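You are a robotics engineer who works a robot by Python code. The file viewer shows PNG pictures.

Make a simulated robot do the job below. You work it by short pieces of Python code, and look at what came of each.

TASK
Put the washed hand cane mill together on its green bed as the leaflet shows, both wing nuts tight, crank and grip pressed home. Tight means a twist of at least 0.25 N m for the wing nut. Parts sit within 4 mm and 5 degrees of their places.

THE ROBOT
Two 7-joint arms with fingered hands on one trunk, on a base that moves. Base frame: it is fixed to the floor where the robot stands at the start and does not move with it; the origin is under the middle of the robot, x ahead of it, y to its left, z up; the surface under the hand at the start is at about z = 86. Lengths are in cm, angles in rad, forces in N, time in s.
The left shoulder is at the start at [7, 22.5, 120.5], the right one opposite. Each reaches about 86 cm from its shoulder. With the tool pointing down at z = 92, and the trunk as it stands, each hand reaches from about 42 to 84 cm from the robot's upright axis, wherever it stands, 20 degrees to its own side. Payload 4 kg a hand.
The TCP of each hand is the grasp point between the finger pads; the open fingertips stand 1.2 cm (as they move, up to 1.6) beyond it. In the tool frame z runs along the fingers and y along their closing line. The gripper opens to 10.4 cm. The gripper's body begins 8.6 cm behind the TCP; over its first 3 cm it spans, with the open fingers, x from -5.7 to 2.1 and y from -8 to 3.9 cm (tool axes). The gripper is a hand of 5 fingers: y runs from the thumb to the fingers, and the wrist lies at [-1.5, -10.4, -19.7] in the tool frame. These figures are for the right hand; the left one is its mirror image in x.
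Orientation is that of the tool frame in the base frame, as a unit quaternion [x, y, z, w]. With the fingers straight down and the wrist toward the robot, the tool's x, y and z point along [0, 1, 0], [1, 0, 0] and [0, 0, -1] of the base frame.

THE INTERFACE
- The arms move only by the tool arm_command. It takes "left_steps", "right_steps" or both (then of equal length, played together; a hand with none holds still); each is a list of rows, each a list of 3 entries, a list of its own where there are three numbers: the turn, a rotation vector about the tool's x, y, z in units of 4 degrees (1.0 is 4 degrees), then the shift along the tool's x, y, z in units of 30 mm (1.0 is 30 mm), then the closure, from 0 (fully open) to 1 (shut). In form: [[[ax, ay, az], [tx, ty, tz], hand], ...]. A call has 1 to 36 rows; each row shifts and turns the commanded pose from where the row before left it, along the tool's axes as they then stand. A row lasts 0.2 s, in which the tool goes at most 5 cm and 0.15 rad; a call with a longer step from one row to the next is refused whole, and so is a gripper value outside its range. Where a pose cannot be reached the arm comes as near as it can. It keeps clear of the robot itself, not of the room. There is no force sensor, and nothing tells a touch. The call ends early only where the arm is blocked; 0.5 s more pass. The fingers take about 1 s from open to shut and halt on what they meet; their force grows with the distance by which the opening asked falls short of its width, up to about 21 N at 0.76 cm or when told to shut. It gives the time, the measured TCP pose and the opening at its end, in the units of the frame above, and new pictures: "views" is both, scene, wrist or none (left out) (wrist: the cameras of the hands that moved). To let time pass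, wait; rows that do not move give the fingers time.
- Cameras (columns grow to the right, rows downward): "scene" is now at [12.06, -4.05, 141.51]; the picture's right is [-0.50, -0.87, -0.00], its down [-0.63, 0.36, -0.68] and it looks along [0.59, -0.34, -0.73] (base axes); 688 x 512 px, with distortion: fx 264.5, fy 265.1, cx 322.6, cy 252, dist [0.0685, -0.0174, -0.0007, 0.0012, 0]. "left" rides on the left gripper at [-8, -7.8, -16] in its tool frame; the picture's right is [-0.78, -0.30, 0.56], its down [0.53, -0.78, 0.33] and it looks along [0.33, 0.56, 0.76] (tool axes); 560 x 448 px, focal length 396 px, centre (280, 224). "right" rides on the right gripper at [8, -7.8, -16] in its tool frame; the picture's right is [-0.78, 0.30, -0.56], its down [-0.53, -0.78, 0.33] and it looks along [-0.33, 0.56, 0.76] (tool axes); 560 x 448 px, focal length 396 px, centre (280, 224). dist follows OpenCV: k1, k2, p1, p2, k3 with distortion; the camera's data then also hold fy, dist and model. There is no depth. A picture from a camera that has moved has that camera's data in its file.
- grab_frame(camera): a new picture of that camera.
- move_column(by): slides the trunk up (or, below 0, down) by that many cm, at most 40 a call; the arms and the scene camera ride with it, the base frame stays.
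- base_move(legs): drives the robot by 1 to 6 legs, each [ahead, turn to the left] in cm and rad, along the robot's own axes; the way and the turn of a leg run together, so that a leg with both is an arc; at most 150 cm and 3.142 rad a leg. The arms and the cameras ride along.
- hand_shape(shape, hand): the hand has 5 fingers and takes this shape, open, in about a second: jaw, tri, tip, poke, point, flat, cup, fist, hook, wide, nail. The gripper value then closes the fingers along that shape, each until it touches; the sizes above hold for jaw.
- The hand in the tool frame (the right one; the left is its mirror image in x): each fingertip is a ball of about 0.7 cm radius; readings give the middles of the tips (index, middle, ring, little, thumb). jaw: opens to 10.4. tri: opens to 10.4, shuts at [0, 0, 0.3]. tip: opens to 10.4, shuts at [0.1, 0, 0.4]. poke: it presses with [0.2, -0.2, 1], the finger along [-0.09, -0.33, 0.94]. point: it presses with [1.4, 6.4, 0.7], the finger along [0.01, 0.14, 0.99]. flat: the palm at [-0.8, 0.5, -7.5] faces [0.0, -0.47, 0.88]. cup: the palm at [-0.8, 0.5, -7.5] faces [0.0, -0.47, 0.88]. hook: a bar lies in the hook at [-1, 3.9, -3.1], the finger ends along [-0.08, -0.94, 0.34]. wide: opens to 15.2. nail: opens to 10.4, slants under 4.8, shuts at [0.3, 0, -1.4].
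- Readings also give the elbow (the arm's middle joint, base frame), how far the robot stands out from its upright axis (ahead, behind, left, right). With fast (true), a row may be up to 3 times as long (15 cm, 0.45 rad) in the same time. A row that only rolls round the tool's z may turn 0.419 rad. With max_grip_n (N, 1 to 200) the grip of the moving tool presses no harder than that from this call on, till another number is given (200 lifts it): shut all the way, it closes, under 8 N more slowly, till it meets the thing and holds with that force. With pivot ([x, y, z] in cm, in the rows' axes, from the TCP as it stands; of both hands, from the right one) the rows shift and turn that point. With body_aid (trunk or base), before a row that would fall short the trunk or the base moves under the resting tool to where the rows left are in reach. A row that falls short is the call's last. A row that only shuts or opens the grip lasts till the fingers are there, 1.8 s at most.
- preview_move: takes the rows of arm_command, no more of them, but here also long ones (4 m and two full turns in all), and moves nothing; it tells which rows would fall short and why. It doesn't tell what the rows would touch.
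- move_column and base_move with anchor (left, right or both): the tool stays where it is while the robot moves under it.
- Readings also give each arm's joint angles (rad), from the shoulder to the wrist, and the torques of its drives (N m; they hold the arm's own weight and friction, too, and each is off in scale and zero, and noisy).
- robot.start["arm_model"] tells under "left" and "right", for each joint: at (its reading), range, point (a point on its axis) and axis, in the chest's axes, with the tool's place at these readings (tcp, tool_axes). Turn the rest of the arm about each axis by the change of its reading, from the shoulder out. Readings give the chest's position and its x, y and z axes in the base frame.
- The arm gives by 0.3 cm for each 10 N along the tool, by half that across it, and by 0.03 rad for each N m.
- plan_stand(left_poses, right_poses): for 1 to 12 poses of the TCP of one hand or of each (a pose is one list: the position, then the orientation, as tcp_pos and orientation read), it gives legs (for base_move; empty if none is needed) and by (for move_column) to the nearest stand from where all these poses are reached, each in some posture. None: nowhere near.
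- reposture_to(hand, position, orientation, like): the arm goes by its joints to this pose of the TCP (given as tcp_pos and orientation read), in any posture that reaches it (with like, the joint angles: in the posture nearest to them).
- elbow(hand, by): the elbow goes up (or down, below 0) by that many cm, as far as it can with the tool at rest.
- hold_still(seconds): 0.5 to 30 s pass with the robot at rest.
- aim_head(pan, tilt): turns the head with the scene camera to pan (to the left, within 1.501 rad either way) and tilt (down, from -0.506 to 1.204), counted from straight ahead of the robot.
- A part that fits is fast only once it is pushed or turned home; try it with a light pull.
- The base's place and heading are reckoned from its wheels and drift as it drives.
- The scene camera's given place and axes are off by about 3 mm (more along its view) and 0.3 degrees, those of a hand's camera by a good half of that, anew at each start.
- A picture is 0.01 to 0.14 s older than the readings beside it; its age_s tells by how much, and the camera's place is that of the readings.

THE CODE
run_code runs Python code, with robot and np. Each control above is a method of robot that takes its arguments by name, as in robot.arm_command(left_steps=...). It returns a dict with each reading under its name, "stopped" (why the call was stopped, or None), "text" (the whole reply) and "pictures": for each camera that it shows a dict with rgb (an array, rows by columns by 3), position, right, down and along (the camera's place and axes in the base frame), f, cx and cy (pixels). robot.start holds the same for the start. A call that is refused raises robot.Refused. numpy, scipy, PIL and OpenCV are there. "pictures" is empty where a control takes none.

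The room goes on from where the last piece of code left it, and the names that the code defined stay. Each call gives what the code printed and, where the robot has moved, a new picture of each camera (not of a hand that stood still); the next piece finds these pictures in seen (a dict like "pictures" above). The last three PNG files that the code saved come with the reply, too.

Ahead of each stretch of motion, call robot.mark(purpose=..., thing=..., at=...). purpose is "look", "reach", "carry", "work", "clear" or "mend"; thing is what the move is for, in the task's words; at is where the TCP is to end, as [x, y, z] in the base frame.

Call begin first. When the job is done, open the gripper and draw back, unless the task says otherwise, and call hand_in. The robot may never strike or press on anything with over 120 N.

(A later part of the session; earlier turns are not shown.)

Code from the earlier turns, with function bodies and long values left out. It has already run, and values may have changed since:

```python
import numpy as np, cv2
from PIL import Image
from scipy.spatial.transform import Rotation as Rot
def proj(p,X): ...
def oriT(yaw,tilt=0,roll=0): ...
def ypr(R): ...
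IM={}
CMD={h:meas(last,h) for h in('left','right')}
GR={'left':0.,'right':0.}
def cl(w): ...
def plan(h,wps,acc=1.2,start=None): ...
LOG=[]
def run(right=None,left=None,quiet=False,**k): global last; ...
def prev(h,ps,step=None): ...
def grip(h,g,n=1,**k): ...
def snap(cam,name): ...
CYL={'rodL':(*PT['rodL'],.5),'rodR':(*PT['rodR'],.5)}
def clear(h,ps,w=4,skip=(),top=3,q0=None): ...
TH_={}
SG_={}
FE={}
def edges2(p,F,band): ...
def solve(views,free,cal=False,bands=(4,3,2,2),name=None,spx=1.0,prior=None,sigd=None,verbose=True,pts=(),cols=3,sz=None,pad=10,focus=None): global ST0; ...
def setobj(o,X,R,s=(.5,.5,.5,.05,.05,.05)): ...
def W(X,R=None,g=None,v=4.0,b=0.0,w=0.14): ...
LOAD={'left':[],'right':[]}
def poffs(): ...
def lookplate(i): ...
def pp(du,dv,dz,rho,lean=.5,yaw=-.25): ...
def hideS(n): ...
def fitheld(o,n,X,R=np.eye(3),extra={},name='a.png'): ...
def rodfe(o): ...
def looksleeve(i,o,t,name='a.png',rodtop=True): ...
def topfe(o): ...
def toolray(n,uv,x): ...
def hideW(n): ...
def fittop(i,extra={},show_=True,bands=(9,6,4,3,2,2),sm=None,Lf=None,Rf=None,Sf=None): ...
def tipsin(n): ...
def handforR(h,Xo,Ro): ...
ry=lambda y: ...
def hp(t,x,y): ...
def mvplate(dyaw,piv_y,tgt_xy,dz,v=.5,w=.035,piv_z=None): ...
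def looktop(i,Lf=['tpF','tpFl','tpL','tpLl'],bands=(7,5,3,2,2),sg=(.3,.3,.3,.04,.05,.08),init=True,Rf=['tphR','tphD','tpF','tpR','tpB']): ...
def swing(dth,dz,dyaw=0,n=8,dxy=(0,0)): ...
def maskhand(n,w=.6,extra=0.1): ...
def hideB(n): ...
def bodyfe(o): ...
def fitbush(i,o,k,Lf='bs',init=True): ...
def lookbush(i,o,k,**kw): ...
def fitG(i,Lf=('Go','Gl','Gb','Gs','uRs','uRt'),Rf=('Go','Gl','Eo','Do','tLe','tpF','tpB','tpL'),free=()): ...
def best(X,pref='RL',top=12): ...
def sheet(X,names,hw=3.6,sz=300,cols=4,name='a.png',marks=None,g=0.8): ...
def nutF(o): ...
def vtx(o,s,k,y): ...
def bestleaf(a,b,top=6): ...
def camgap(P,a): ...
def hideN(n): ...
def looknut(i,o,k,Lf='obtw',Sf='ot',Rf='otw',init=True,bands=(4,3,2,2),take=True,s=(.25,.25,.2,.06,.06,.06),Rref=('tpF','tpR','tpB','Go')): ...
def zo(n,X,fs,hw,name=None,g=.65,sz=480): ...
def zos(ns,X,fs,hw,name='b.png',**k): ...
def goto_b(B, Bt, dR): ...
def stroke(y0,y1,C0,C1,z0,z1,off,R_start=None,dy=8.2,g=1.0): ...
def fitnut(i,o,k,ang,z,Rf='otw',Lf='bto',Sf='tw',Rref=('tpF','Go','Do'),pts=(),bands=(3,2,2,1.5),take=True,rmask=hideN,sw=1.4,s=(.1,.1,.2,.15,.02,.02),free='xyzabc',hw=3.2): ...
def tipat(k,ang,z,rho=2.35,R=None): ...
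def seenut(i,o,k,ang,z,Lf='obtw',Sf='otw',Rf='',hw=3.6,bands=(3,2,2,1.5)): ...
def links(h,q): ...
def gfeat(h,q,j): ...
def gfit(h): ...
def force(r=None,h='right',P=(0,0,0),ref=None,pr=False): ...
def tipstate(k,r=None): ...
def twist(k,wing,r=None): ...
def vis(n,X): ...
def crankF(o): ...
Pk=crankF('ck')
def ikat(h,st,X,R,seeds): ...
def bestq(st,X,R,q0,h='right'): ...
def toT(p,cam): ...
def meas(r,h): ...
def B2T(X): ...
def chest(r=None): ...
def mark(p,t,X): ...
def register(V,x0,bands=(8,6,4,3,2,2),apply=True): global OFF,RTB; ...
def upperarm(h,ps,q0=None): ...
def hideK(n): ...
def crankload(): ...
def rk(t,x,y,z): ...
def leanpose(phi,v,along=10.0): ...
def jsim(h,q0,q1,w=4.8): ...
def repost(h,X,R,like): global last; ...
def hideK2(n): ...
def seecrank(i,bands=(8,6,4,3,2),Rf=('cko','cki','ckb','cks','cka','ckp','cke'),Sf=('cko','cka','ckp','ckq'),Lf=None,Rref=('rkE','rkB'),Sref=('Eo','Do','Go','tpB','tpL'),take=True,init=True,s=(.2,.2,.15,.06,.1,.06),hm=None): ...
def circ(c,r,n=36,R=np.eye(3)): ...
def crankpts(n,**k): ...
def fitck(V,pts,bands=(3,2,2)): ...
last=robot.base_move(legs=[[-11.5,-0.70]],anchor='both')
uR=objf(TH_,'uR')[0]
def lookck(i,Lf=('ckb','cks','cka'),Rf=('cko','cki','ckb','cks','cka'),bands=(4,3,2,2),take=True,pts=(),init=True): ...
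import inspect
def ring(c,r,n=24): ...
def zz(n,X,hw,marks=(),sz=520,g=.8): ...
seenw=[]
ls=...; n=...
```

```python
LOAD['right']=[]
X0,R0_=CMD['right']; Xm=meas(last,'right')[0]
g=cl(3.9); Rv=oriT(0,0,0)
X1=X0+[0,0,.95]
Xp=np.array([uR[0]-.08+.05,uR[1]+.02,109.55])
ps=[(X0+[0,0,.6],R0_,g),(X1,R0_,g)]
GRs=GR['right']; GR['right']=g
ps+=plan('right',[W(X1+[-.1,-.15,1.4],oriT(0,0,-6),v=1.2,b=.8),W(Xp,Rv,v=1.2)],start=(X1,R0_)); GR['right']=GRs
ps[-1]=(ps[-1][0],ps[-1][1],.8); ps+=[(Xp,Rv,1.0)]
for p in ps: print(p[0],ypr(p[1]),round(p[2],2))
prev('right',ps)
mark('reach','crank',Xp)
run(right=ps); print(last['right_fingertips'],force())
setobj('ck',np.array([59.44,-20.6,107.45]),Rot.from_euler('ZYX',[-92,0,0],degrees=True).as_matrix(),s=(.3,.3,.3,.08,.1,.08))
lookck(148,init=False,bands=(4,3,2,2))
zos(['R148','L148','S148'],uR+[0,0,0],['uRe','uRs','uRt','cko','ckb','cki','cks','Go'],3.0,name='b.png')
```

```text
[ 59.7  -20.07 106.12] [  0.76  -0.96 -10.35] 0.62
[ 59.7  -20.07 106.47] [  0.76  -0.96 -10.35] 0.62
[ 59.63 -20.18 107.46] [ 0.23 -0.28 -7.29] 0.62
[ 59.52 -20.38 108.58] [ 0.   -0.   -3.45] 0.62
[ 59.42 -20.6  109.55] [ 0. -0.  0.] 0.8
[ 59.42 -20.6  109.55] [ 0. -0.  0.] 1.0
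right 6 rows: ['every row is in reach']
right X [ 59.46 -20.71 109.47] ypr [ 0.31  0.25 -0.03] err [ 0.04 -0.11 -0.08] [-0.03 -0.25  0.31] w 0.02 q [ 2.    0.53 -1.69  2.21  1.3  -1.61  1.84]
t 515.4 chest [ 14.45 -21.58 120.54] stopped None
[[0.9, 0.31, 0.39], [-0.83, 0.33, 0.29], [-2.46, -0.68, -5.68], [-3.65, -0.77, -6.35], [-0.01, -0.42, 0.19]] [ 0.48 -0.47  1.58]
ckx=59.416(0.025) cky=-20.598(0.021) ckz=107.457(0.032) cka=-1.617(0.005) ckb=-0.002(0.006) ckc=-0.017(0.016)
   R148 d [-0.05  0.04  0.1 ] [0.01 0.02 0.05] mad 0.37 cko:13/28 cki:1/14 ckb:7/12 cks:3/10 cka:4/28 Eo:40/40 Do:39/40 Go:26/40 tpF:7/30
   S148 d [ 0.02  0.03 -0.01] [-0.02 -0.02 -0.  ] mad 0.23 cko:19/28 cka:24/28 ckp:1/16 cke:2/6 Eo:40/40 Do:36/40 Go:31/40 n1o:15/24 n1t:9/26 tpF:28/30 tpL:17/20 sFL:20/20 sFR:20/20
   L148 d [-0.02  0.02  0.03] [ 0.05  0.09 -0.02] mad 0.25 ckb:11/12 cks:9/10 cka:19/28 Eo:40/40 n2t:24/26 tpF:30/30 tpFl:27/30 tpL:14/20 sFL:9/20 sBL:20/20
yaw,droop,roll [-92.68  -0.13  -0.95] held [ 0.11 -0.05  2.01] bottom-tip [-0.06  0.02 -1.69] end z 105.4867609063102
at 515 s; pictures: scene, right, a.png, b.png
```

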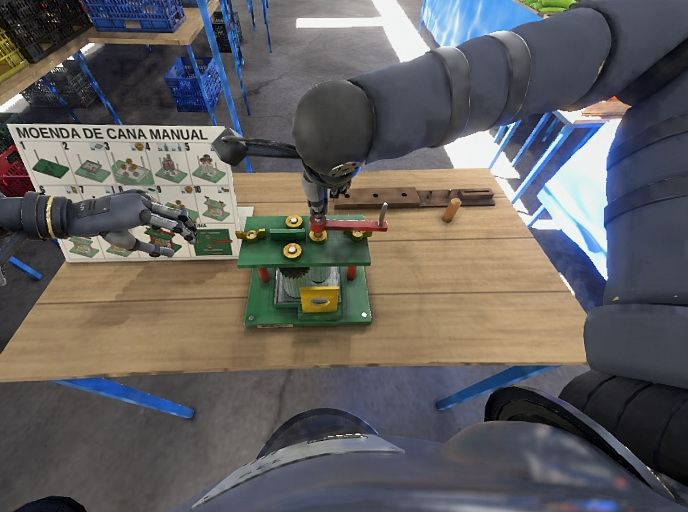

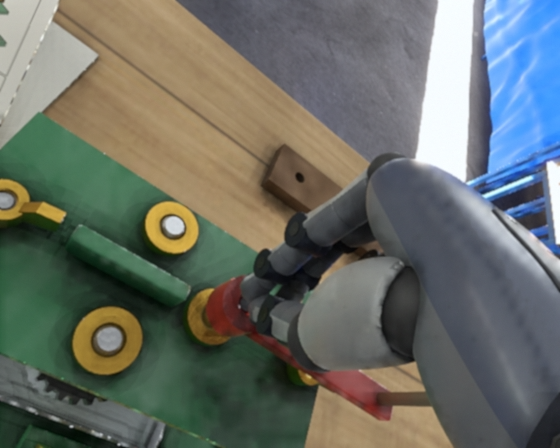

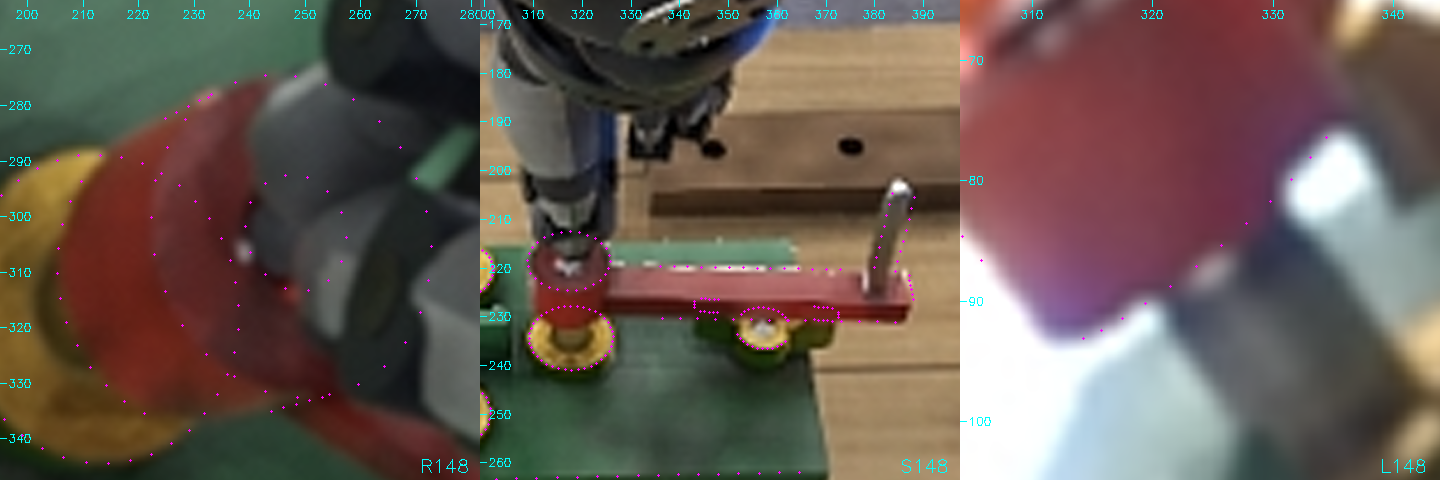

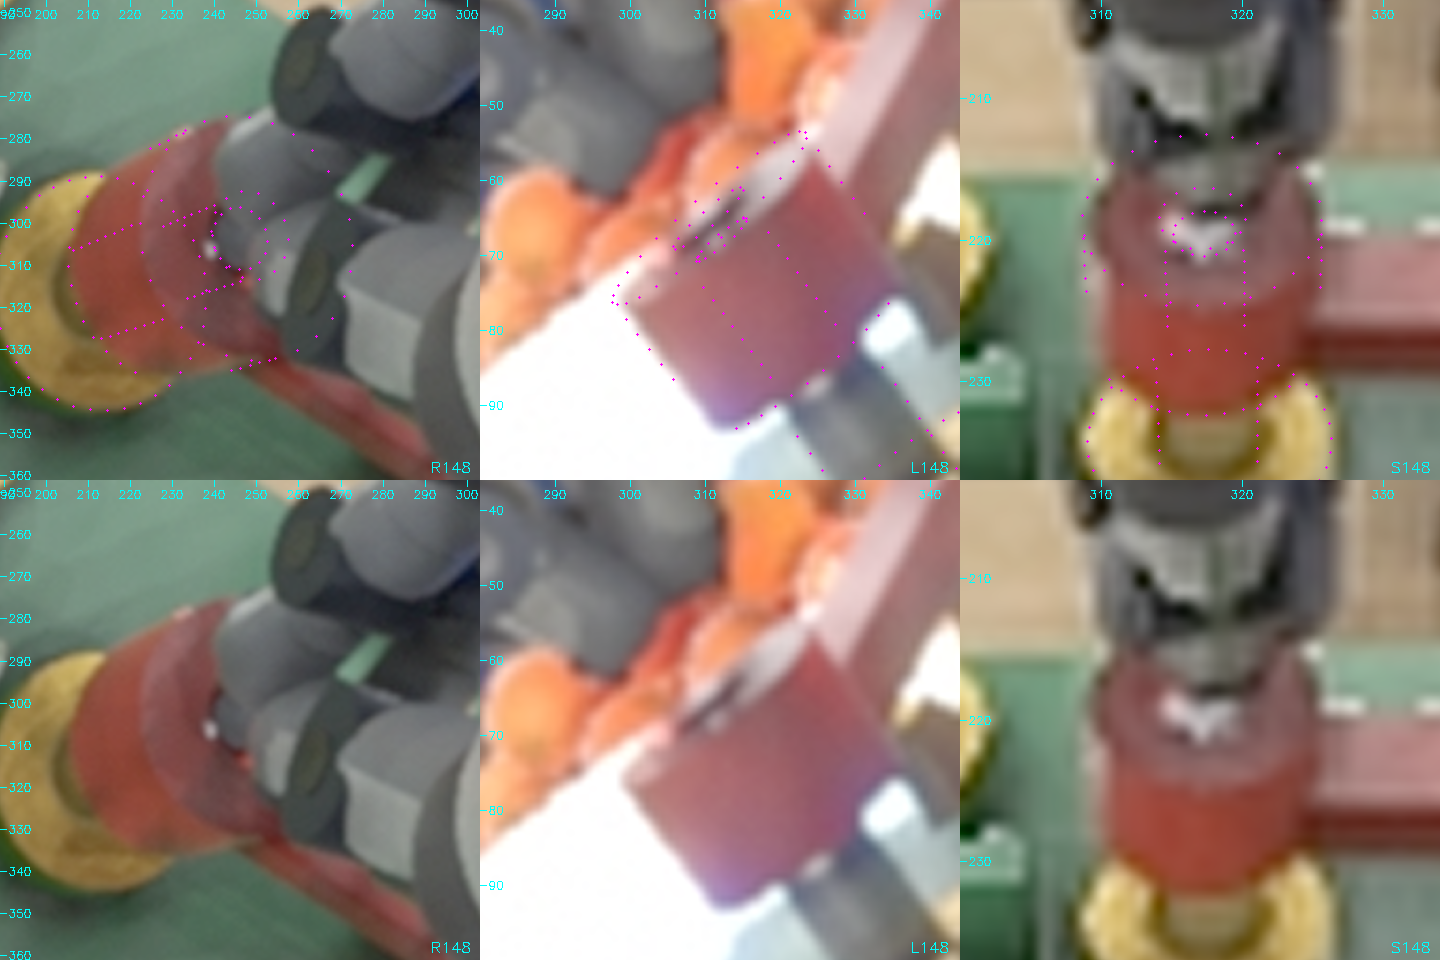

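```python
X0,Rv=CMD['right']
Xa=X0+[-.3,.06,-.55]; Xb=Xa+[0,0,-1.55]
ps=plan('right',[W(Xa,v=.6),W(Xb,v=.35)]); print(len(ps))
mark('work','crank',Xb)
run(right=ps); print(last['right_fingertips'],force())
setobj('ck',np.array([59.44,-20.6,107.3]),Rot.from_euler('ZYX',[-92.5,0,0],degrees=True).as_matrix(),s=(.3,.3,.3,.08,.1,.08))
lookck(149,init=False,bands=(5,4,3,2,2))
zos(['R149','L149','S149'],uR+[0,0,0],['cko','ckb','cks','Go'],3.0,name='b.png')
```

```text
6
right X [ 59.19 -20.51 108.41] ypr [0.3  0.82 0.84] err [0.08 0.03 0.96] [ 0.84 -0.81  0.31] w 0.02 q [ 1.97  0.53 -1.7   2.23  1.26 -1.59  1.87]
t 517.1 chest [ 14.3  -21.54 120.56] stopped None
[[0.87, -0.06, 0.35], [-1.08, -0.25, 0.05], [-2.53, -0.46, -6.38], [-3.75, -0.62, -6.89], [-0.03, 0.5, -0.07]] [ 0.19  1.74 23.41]
ckx=59.372(0.029) cky=-20.652(0.023) ckz=107.450(0.033) cka=-1.613(0.005) ckb=0.000(0.006) ckc=-0.027(0.020)
   R149 d [-0.04  0.1   0.05] [0.08 0.04 0.07] mad 0.43 cko:7/28 cki:3/14 ckb:4/12 cks:3/10 cka:5/28 Eo:40/40 Do:40/40 Go:18/40 tpF:6/30
   S149 d [ 0.02  0.02 -0.02] [-0.02 -0.02  0.02] mad 0.23 cko:10/28 cka:26/28 ckp:2/16 cke:0/6 Eo:40/40 Do:37/40 Go:30/40 n1o:12/24 n1t:9/26 tpF:29/30 tpL:17/20 sFL:20/20 sFR:20/20
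   L149 d [-0.03 -0.08  0.02] [-0.06  0.09 -0.11] mad 0.32 ckb:11/12 cks:6/10 cka:21/28 Eo:39/40 n2t:23/26 tpF:30/30 tpFl:27/30 tpL:14/20 sFL:8/20 sBL:20/20
yaw,droop,roll [-92.44   0.01  -1.52] held [-0.15  0.16  0.96] bottom-tip [-0.13 -0.03 -1.7 ] end z 105.44834937250542
at 517 s; pictures: scene, right, a.png, b.png
```

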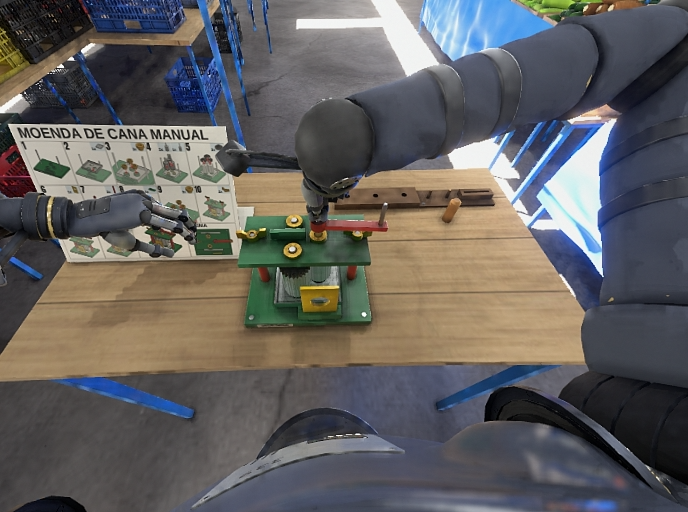

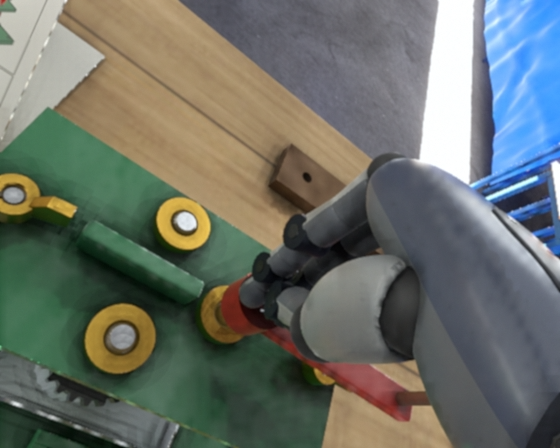

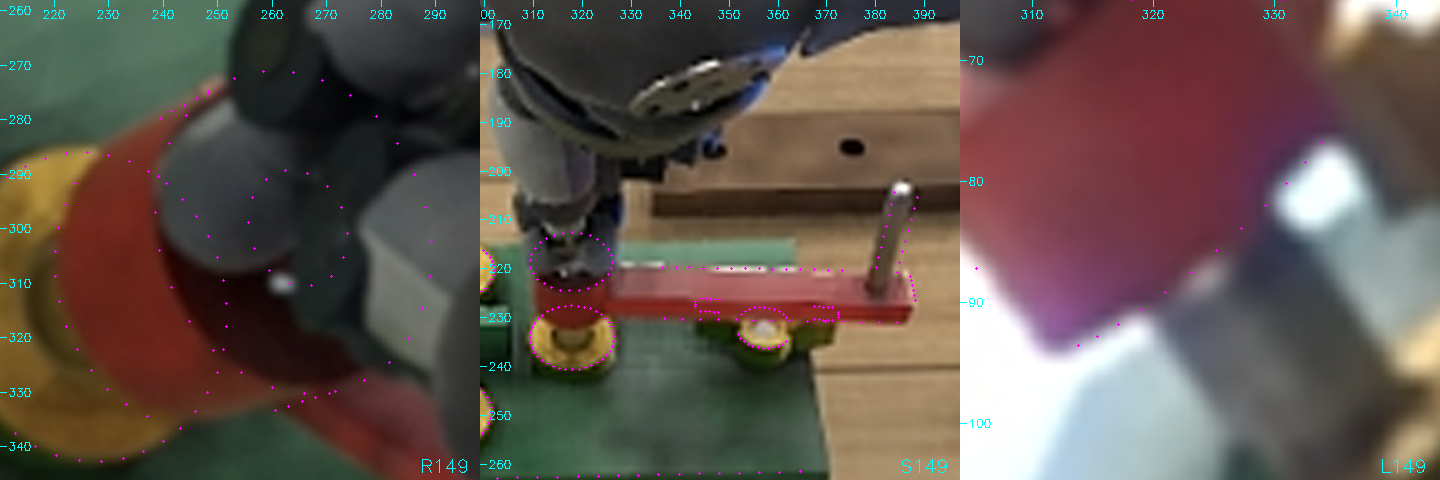

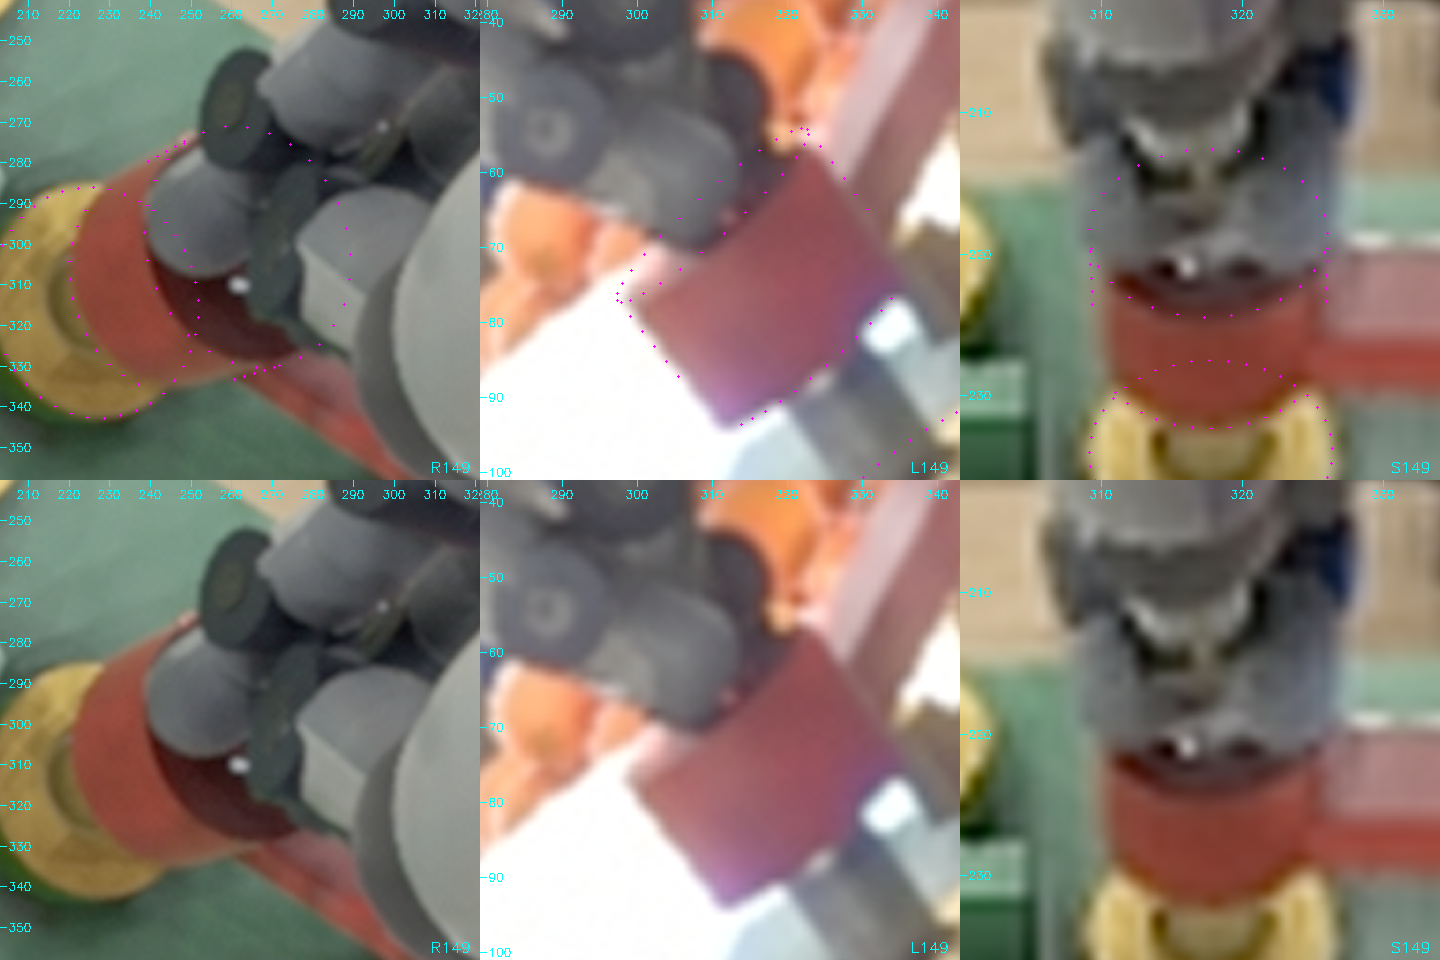

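```python
X=np.array([uR[0],uR[1],105.9])
c=[]
for n,p in IM.items():
    try:
        i=int(''.join(ch for ch in n if ch.isdigit()))
    except: continue
    if n[0] not in 'LR' or i<40 or i>143: continue
    d=X-p['position']; z=d@p['along']
    if z<3: continue
    uv=proj(p,X[None])[0]
    if not(15<uv[0]<545 and 15<uv[1]<433): continue
    el=np.degrees(np.arcsin(-d[2]/np.linalg.norm(d)))
    c.append((round(z/np.cos(np.radians(el)),1),n,round(z,1),round(el)))
c.sort(); print(c[:24])
ns=[a[1] for a in c[:20]]
M=[ring([uR[0],uR[1],105.35],.5),ring([uR[0],uR[1],107.15],.36)]
T=[zz(n,X,2.0,M,sz=310) for n in ns]
Image.fromarray(np.vstack([np.hstack(T[i:i+5]) for i in range(0,20,5)])).save('a.png')
```

```text
[(np.float64(18.5), 'R72', np.float64(15.3), 34), (np.float64(21.6), 'L49', np.float64(15.5), 44), (np.float64(22.7), 'L55', np.float64(14.1), 51), (np.float64(23.0), 'R43', np.float64(16.6), 44), (np.float64(25.4), 'R125', np.float64(20.8), 35), (np.float64(25.6), 'R126', np.float64(20.4), 37), (np.float64(27.6), 'R42', np.float64(18.1), 49), (np.float64(28.2), 'R105', np.float64(17.3), 52), (np.float64(28.6), 'R117', np.float64(24.2), 32), (np.float64(29.0), 'R110', np.float64(22.7), 38), (np.float64(30.3), 'R111', np.float64(16.1), 58), (np.float64(30.6), 'R109', np.float64(23.7), 39), (np.float64(31.6), 'R41', np.float64(18.9), 53), (np.float64(31.7), 'R92', np.float64(18.3), 55), (np.float64(32.7), 'R50', np.float64(18.4), 56), (np.float64(34.3), 'R90', np.float64(17.4), 60), (np.float64(34.4), 'L54', np.float64(17.4), 60), (np.float64(35.1), 'R104', np.float64(19.3), 57), (np.float64(35.1), 'R143', np.float64(21.0), 53), (np.float64(35.3), 'L48', np.float64(19.9), 56), (np.float64(37.6), 'L79', np.float64(36.7), 13), (np.float64(37.6), 'L80', np.float64(36.7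), 13), (np.float64(37.6), 'L81', np.float64(36.7), 13), (np.float64(37.6), 'L82', np.float64(36.7), 13)]
at 517 s; pictures: a.png
```

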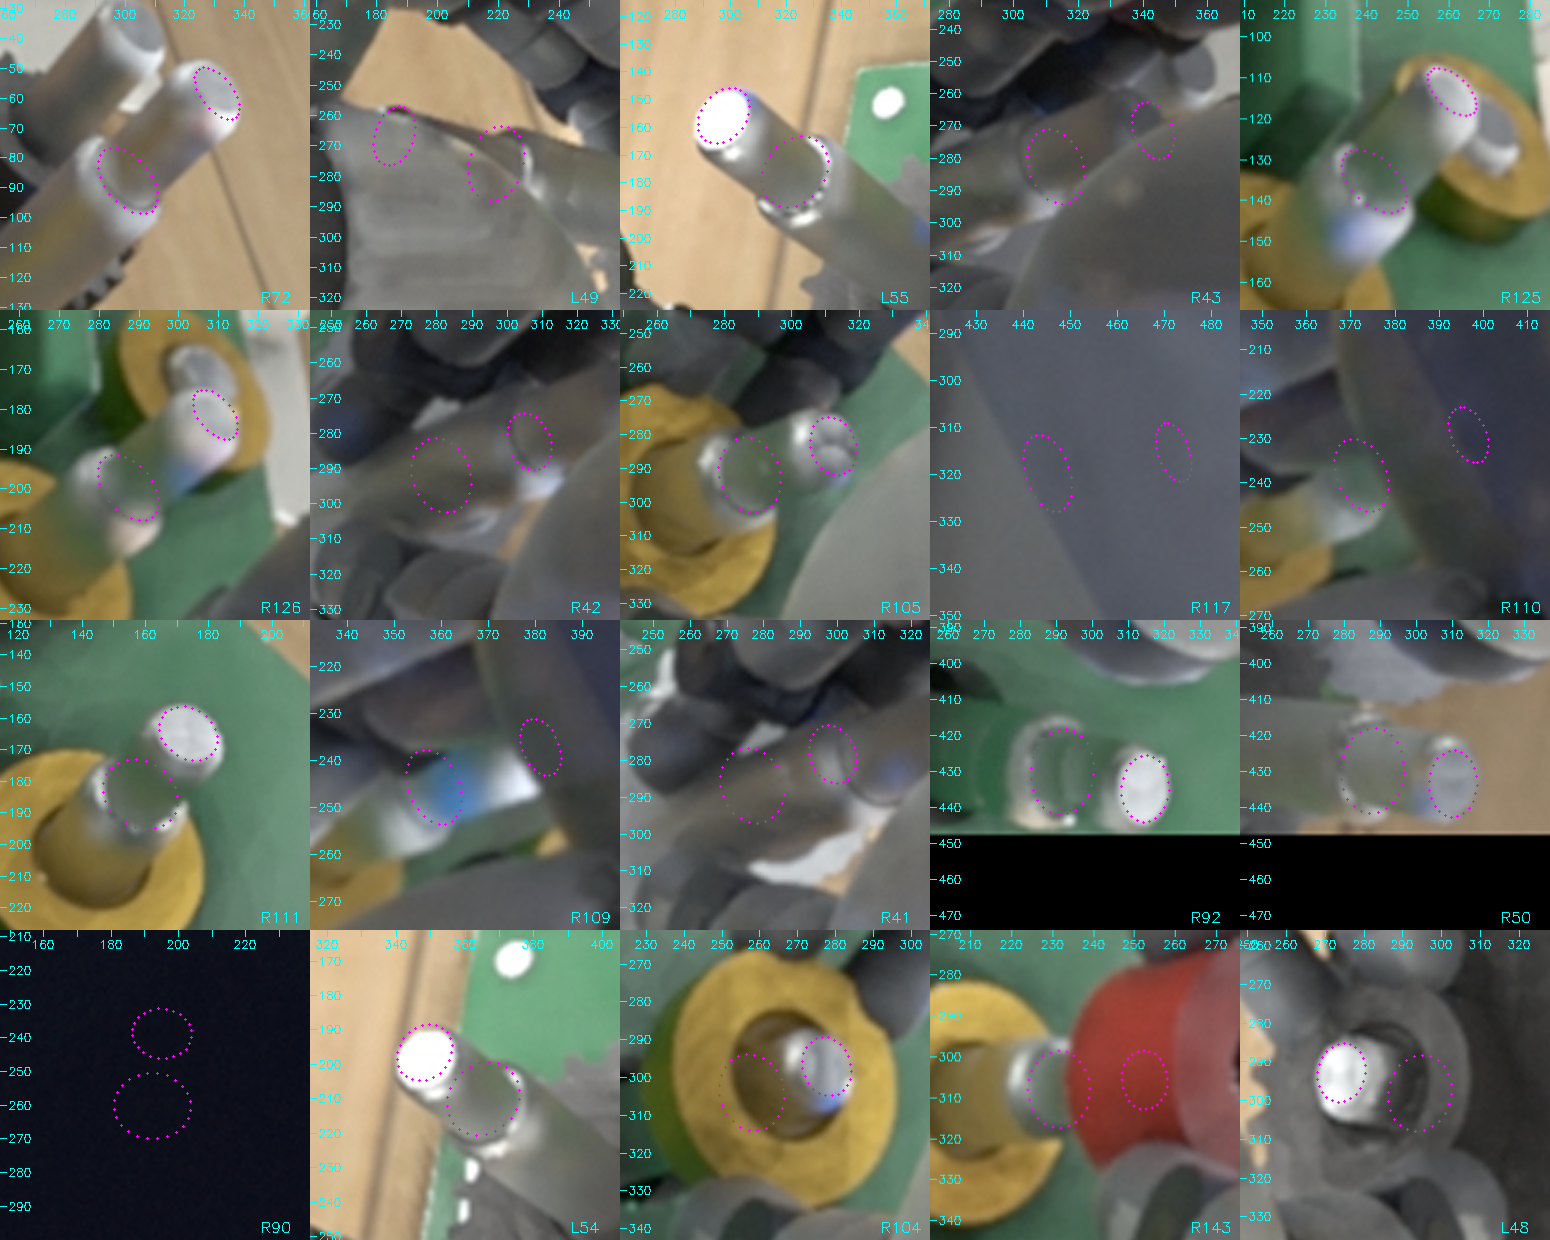

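```python
X=np.array([uR[0],uR[1],106.1])
M=[ring([uR[0],uR[1],105.35],.48,36),ring([uR[0],uR[1],107.15],.36,30)]
T=[zz(n,X,1.7,M,sz=500) for n in ['R72','L55','R125']]+[zz(n,X,1.7,(),sz=500) for n in ['R72','L55','R125']]
Image.fromarray(np.vstack([np.hstack(T[:3]),np.hstack(T[3:])])).save('a.png')
print({k:round(v,3) for k,v in TH_.items() if k[0]=='K'})
import re
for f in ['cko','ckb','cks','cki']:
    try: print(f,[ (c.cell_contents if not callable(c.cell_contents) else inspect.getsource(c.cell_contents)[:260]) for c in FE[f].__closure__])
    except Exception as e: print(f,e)
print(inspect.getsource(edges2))
```

```text
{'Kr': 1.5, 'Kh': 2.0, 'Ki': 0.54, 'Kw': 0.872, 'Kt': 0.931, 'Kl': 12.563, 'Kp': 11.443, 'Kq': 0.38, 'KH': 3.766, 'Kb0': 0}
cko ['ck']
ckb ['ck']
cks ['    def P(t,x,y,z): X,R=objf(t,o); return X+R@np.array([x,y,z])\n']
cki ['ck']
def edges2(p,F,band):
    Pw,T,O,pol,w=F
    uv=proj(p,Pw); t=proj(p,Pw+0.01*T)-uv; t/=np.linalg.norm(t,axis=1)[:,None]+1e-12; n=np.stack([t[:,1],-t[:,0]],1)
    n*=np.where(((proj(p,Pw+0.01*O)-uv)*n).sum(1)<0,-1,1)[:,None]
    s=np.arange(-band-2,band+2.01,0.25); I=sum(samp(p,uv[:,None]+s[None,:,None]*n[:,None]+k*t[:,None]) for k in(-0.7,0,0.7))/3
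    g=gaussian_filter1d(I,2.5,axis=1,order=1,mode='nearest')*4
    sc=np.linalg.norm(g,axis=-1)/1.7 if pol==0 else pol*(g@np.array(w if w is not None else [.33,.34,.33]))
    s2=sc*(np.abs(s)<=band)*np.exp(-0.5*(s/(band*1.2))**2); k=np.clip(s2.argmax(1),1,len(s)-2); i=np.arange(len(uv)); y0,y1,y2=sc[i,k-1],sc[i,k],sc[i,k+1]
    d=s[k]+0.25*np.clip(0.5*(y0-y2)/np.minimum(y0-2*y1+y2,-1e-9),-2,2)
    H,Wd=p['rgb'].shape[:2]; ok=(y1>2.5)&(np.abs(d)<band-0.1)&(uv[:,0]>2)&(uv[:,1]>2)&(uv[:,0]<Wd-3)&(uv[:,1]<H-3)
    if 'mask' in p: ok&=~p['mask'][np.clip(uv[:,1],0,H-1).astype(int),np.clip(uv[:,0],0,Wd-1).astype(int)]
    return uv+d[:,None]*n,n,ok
at 517 s; pictures: a.png
```

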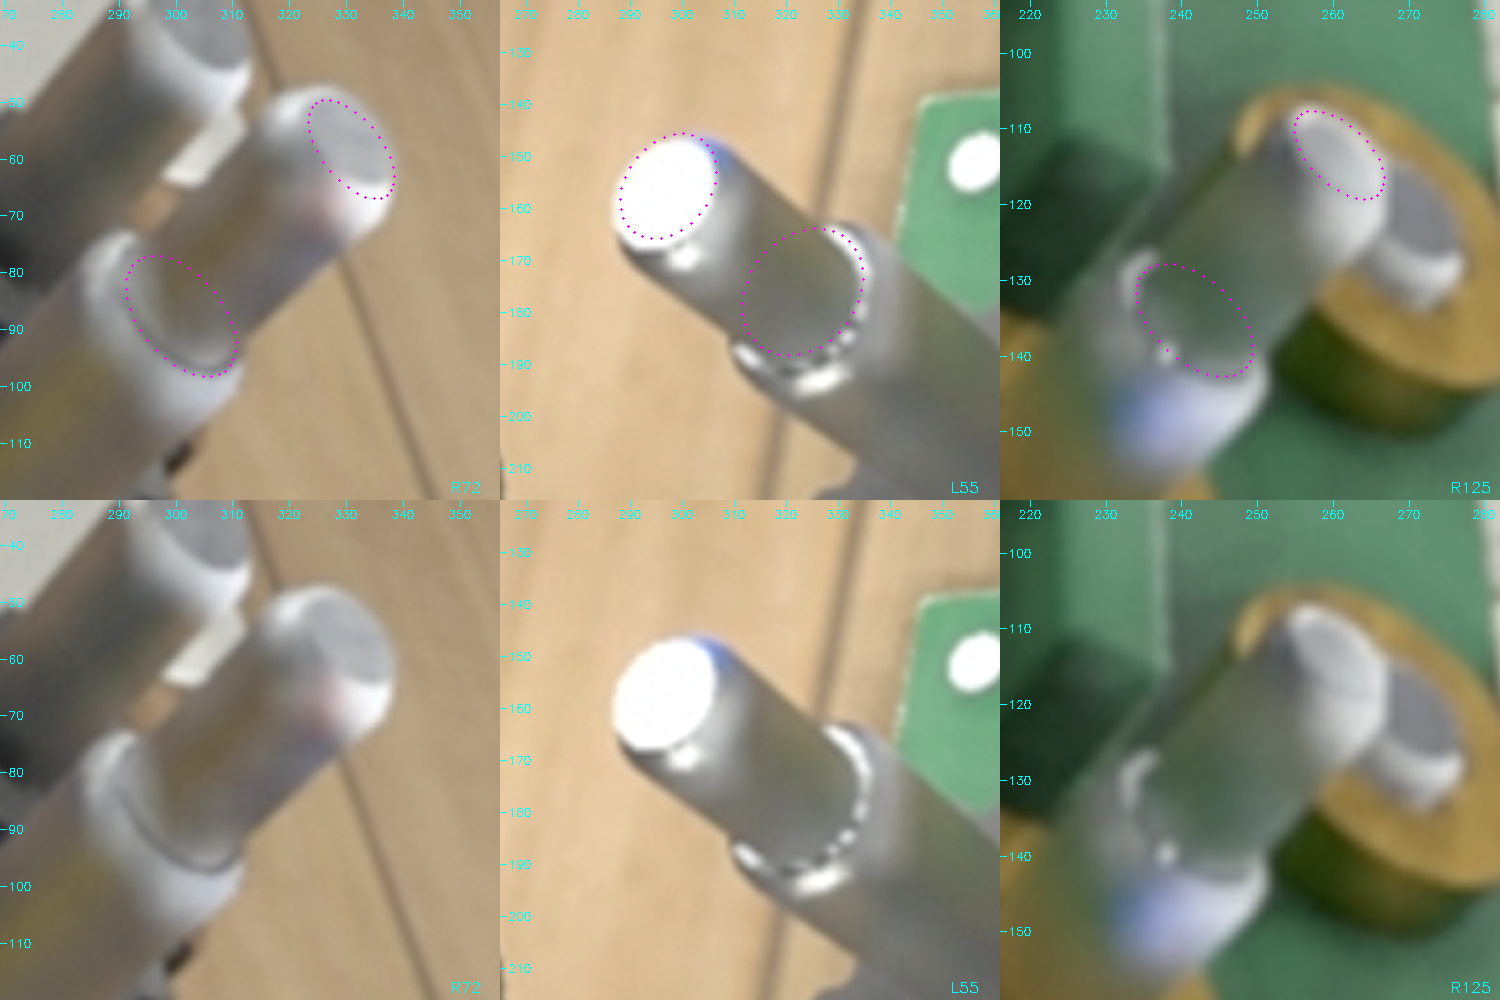

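```python
X0,Rv=CMD['right']
Xb=X0+[.15,0,-.95]
ps=plan('right',[W(Xb,v=.33)]); print(len(ps))
mark('work','crank',Xb)
run(right=ps); print(last['right_fingertips'],force())
setobj('ck',np.array([59.44,-20.6,107.35]),Rot.from_euler('ZYX',[-92.5,0,0],degrees=True).as_matrix(),s=(.3,.3,.3,.08,.1,.08))
lookck(150,init=False,bands=(5,4,3,2,2))
zos(['R150','L150','S150'],uR+[0,0,0],['cko','ckb','cks','Go'],3.0,name='b.png')
```

```text
3
right X [ 59.63 -20.47 108.1 ] ypr [0.05 1.   1.13] err [0.37 0.07 1.6 ] [ 1.13 -1.    0.06] w 0.02 q [ 1.97  0.53 -1.71  2.23  1.24 -1.59  1.88]
t 518.2 chest [ 14.37 -21.67 120.59] stopped None
[[0.73, -0.49, -0.01], [-0.99, -0.72, -0.16], [-2.47, -0.38, -6.51], [-3.68, -0.57, -7.01], [-0.04, 0.7, -0.2]] [ 3.22  3.36 36.69]
ckx=59.229(0.027) cky=-20.653(0.022) ckz=107.458(0.032) cka=-1.614(0.005) ckb=0.005(0.005) ckc=0.014(0.018)
   R150 d [0.03 0.06 0.05] [ 0.   -0.02  0.12] mad 0.35 cko:6/28 cki:3/14 ckb:10/12 cks:3/10 cka:6/28 Eo:34/40 Do:40/40 Go:11/40 tpF:2/30
   S150 d [ 0.02  0.02 -0.04] [-0.02 -0.02  0.  ] mad 0.22 cko:10/28 cka:24/28 ckp:1/16 cke:0/6 Eo:40/40 Do:36/40 Go:26/40 n1o:16/24 n1t:9/26 tpF:28/30 tpL:17/20 sFL:20/20 sFR:20/20
   L150 d [0.01 0.02 0.07] [ 0.03  0.08 -0.  ] mad 0.26 ckb:11/12 cks:3/10 cka:20/28 Eo:39/40 n2t:25/26 tpF:30/30 tpFl:27/30 tpL:13/20 sFL:9/20 sBL:20/20
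yaw,droop,roll [-92.5    0.32   0.78] held [-0.2  -0.42  0.63] bottom-tip [-0.19 -0.02 -1.69] end z 105.38913623553736
at 518 s; pictures: scene, right, a.png, b.png
```

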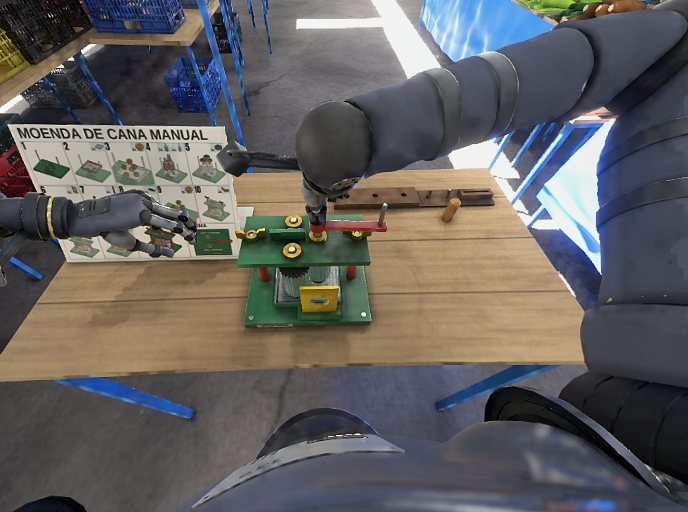

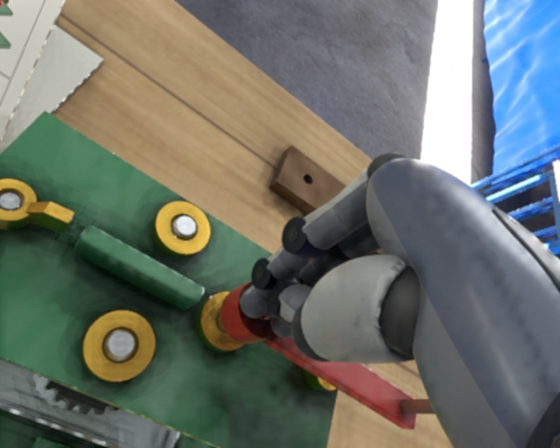

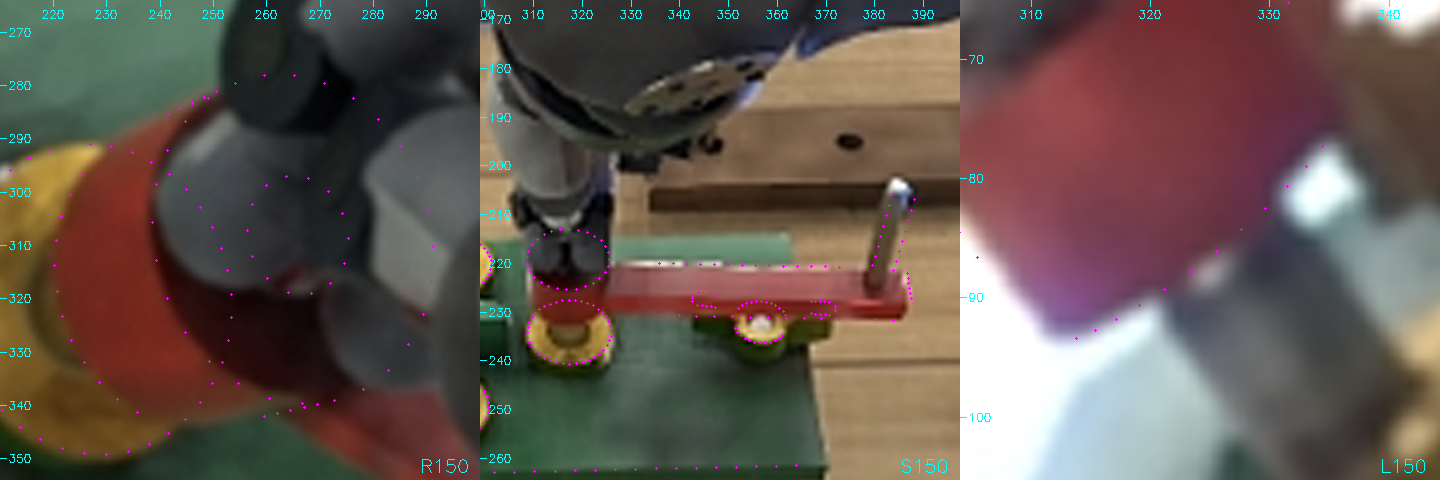

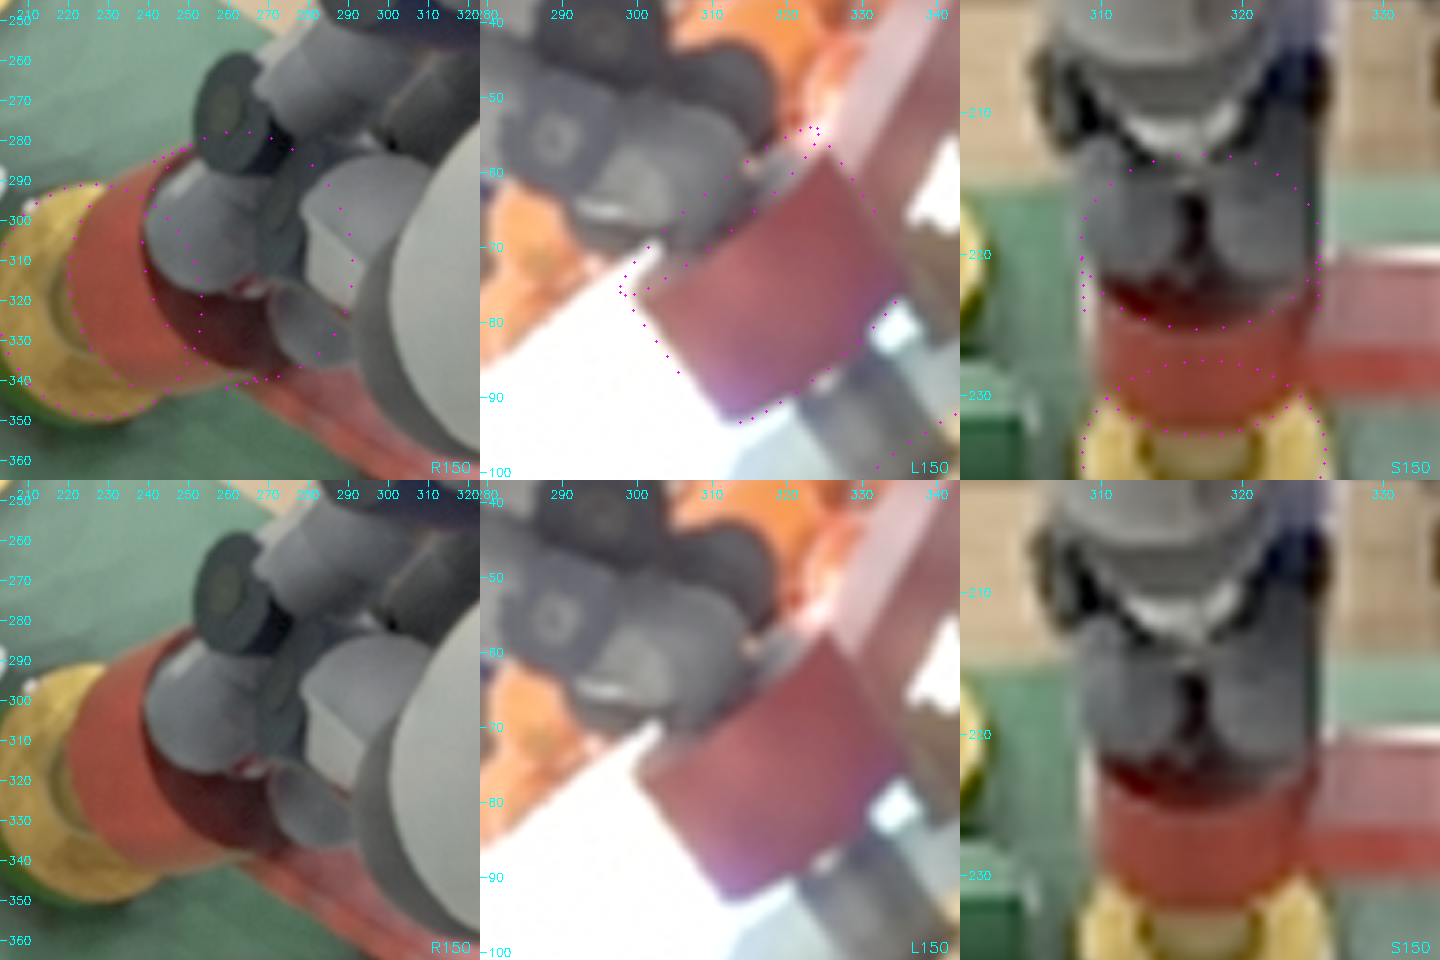

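```python
sv={k:TH_[k] for k in ('Kr','Kh','Ki','Kl','Kp','Kq','KH')}
for k in ('Kr','Kh','Ki'): SG_[k]=.15
for k in ('Kl','Kp','KH'): SG_[k]=.3
setobj('ck',np.array([59.42,-20.6,107.42]),Rot.from_euler('ZYX',[-92.5,0,0],degrees=True).as_matrix(),s=(.3,.3,.3,.05,.02,.02))
V={}
for i in (145,146,147): V['R%d'%i]=['cko','cki','ckb','uRt','Eo','Do','Go']
V['R148']=['cko','ckb','cks','cka','Eo','Do','Go','ckp']
V['S148']=['cko','ckb','cka','ckp','cke','Eo','Do','tpF','tpL','sFL','sFR']
V['S147']=['cka','ckp','cke','Eo','Do','tpF','tpL','sFL','sFR']
V['L148']=['ckb','cks','cka','Eo','n2t','tpF','tpFl','tpL','sBL']
TH_['Kp']=11.25; TH_['Kl']=12.4
SG_['uRz']=.2
solve(V,['ck'+a for a in 'xyzabc']+['Kr','Kh','Ki','Kl','Kp','KH','uRz'],bands=(3,2,2,1.5),name='a.png',focus=['cko','ckb'],pad=8,cols=4)
print('bottom',Pk(TH_,0,0,-TH_['Kh']),'shoulder',TH_['uRz']-1.8)
```

```text
ckx=59.430(0.019) cky=-20.590(0.024) ckz=107.393(0.029) cka=-1.623(0.003) ckb=-0.005(0.004) ckc=-0.001(0.009) Kr=1.480(0.013) Kh=1.947(0.024) Ki=0.534(0.013) Kl=12.297(0.066) Kp=11.184(0.043) KH=3.766(0.300) uRz=107.149(0.200)
   R145 d [-0.02  0.08  0.07] [0.04 0.02 0.04] mad 0.29 cko:10/28 cki:6/14 ckb:10/12 uRt:1/16 Eo:40/40 Do:40/40 Go:18/40
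   R146 d [-0.11  0.13 -0.02] [0.08 0.11 0.04] mad 0.26 cko:9/28 cki:8/14 ckb:9/12 uRt:4/16 Eo:40/40 Do:40/40 Go:20/40
   R147 d [0.06 0.04 0.03] [ 0.02 -0.02  0.05] mad 0.30 cko:8/28 cki:7/14 ckb:9/12 uRt:2/16 Eo:40/40 Do:40/40 Go:17/40
   R148 d [-0.04  0.04  0.09] [0.01 0.03 0.06] mad 0.29 cko:13/28 ckb:8/12 cks:3/10 cka:4/28 Eo:40/40 Do:39/40 Go:26/40 ckp:11/16
   S148 d [0.01 0.02 0.02] [-0.02 -0.01  0.03] mad 0.18 cko:20/28 ckb:12/12 cka:24/28 ckp:16/16 cke:6/6 Eo:40/40 Do:40/40 tpF:28/30 tpL:17/20 sFL:20/20 sFR:20/20
   S147 d [ 0.02  0.01 -0.01] [-0.02 -0.02  0.04] mad 0.17 cka:22/28 ckp:16/16 cke:6/6 Eo:40/40 Do:38/40 tpF:30/30 tpL:18/20 sFL:20/20 sFR:20/20
   L148 d [-0.03  0.02 -0.01] [0.07 0.08 0.  ] mad 0.24 ckb:11/12 cks:8/10 cka:21/28 Eo:40/40 n2t:25/26 tpF:30/30 tpFl:27/30 tpL:14/20 sBL:20/20
bottom [ 59.43 -20.6  105.45] shoulder 105.34867768383651
at 518 s; pictures: a.png
```

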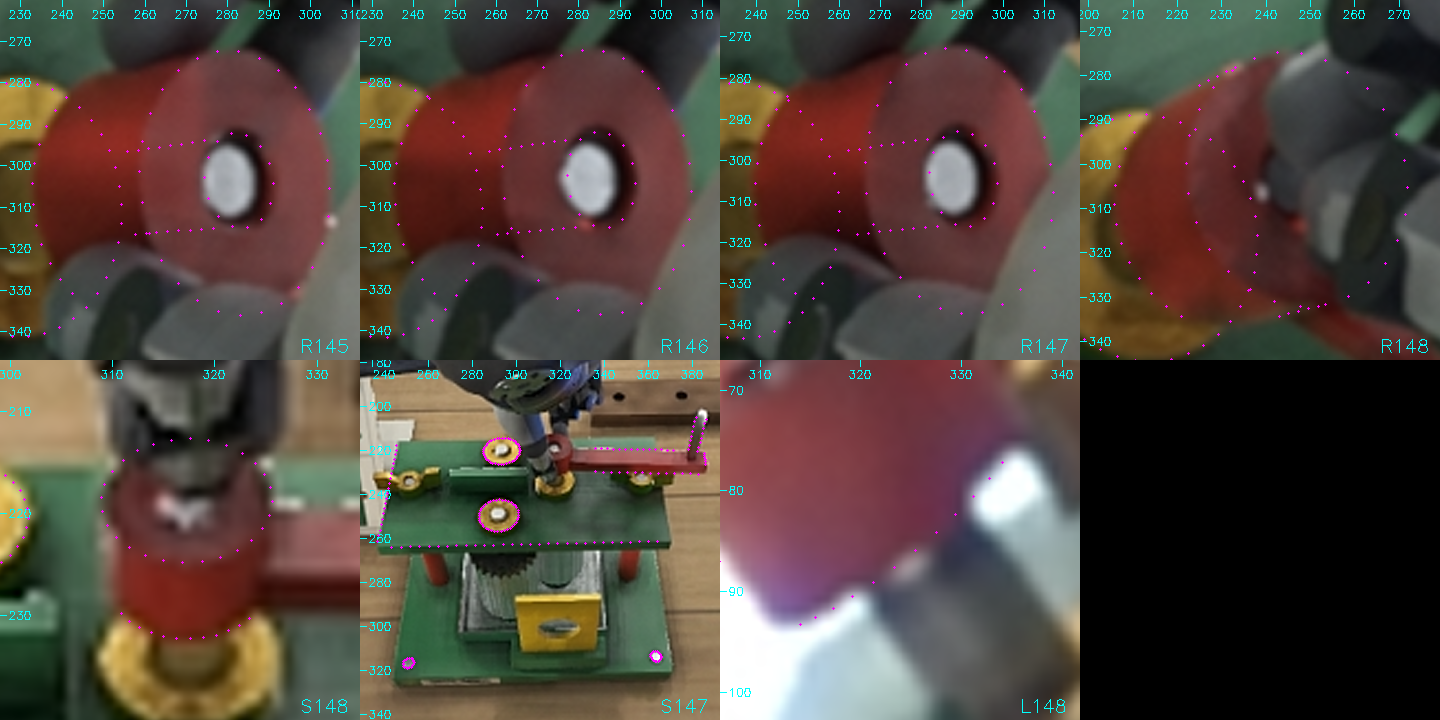

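```python
X0,Rv=CMD['right']; g=cl(3.7)
Xu=np.array([uR[0]+.1,uR[1]+.05,109.35]); Xg=Xu*[1,1,0]+[0,0,107.0]
ps=plan('right',[W(X0+[0.1,0,2.0],v=1.0),W(Xu,g=.85,v=1.0)])+[(Xu,Rv,g)]
GRs=GR['right']; GR['right']=g
ps+=plan('right',[W(Xg,v=1.0)],start=(Xu,Rv)); GR['right']=GRs
ps+=[(Xg,Rv,1.0)]
for p in ps: print(p[0],round(p[2],2))
mark('reach','crank',Xg)
run(right=ps); print(last['right_fingertips']); F0=force(); print(F0); Xa=meas(last,'right')[0]
snap('left','L151'); snap('right','R151'); snap('scene','S151')
```

```text
[ 59.3  -20.54 107.18] 1.0
[ 59.34 -20.54 107.93] 1.0
[ 59.4  -20.55 108.68] 0.97
[ 59.55 -20.57 109.35] 0.85
[ 59.55 -20.57 109.35] 0.64
[ 59.55 -20.57 108.59] 0.64
[ 59.55 -20.57 107.76] 0.64
[ 59.55 -20.57 107.  ] 0.64
[ 59.55 -20.57 107.  ] 1.0
right X [ 59.52 -20.75 106.92] ypr [ 0.21 -0.1   0.06] err [-0.03 -0.18 -0.08] [0.06 0.1  0.21] w 2.07 q [ 1.96  0.53 -1.73  2.23  1.24 -1.58  1.87]
t 522.5 chest [ 14.54 -21.6  120.58] stopped None
[[0.89, 1.94, 0.41], [-0.87, 1.63, 0.44], [-2.5, -0.72, -6.06], [-3.67, -0.86, -6.7], [0.0, -1.87, 0.31]]
[-0.56 -0.84  0.99]
at 522 s; pictures: scene, right
```

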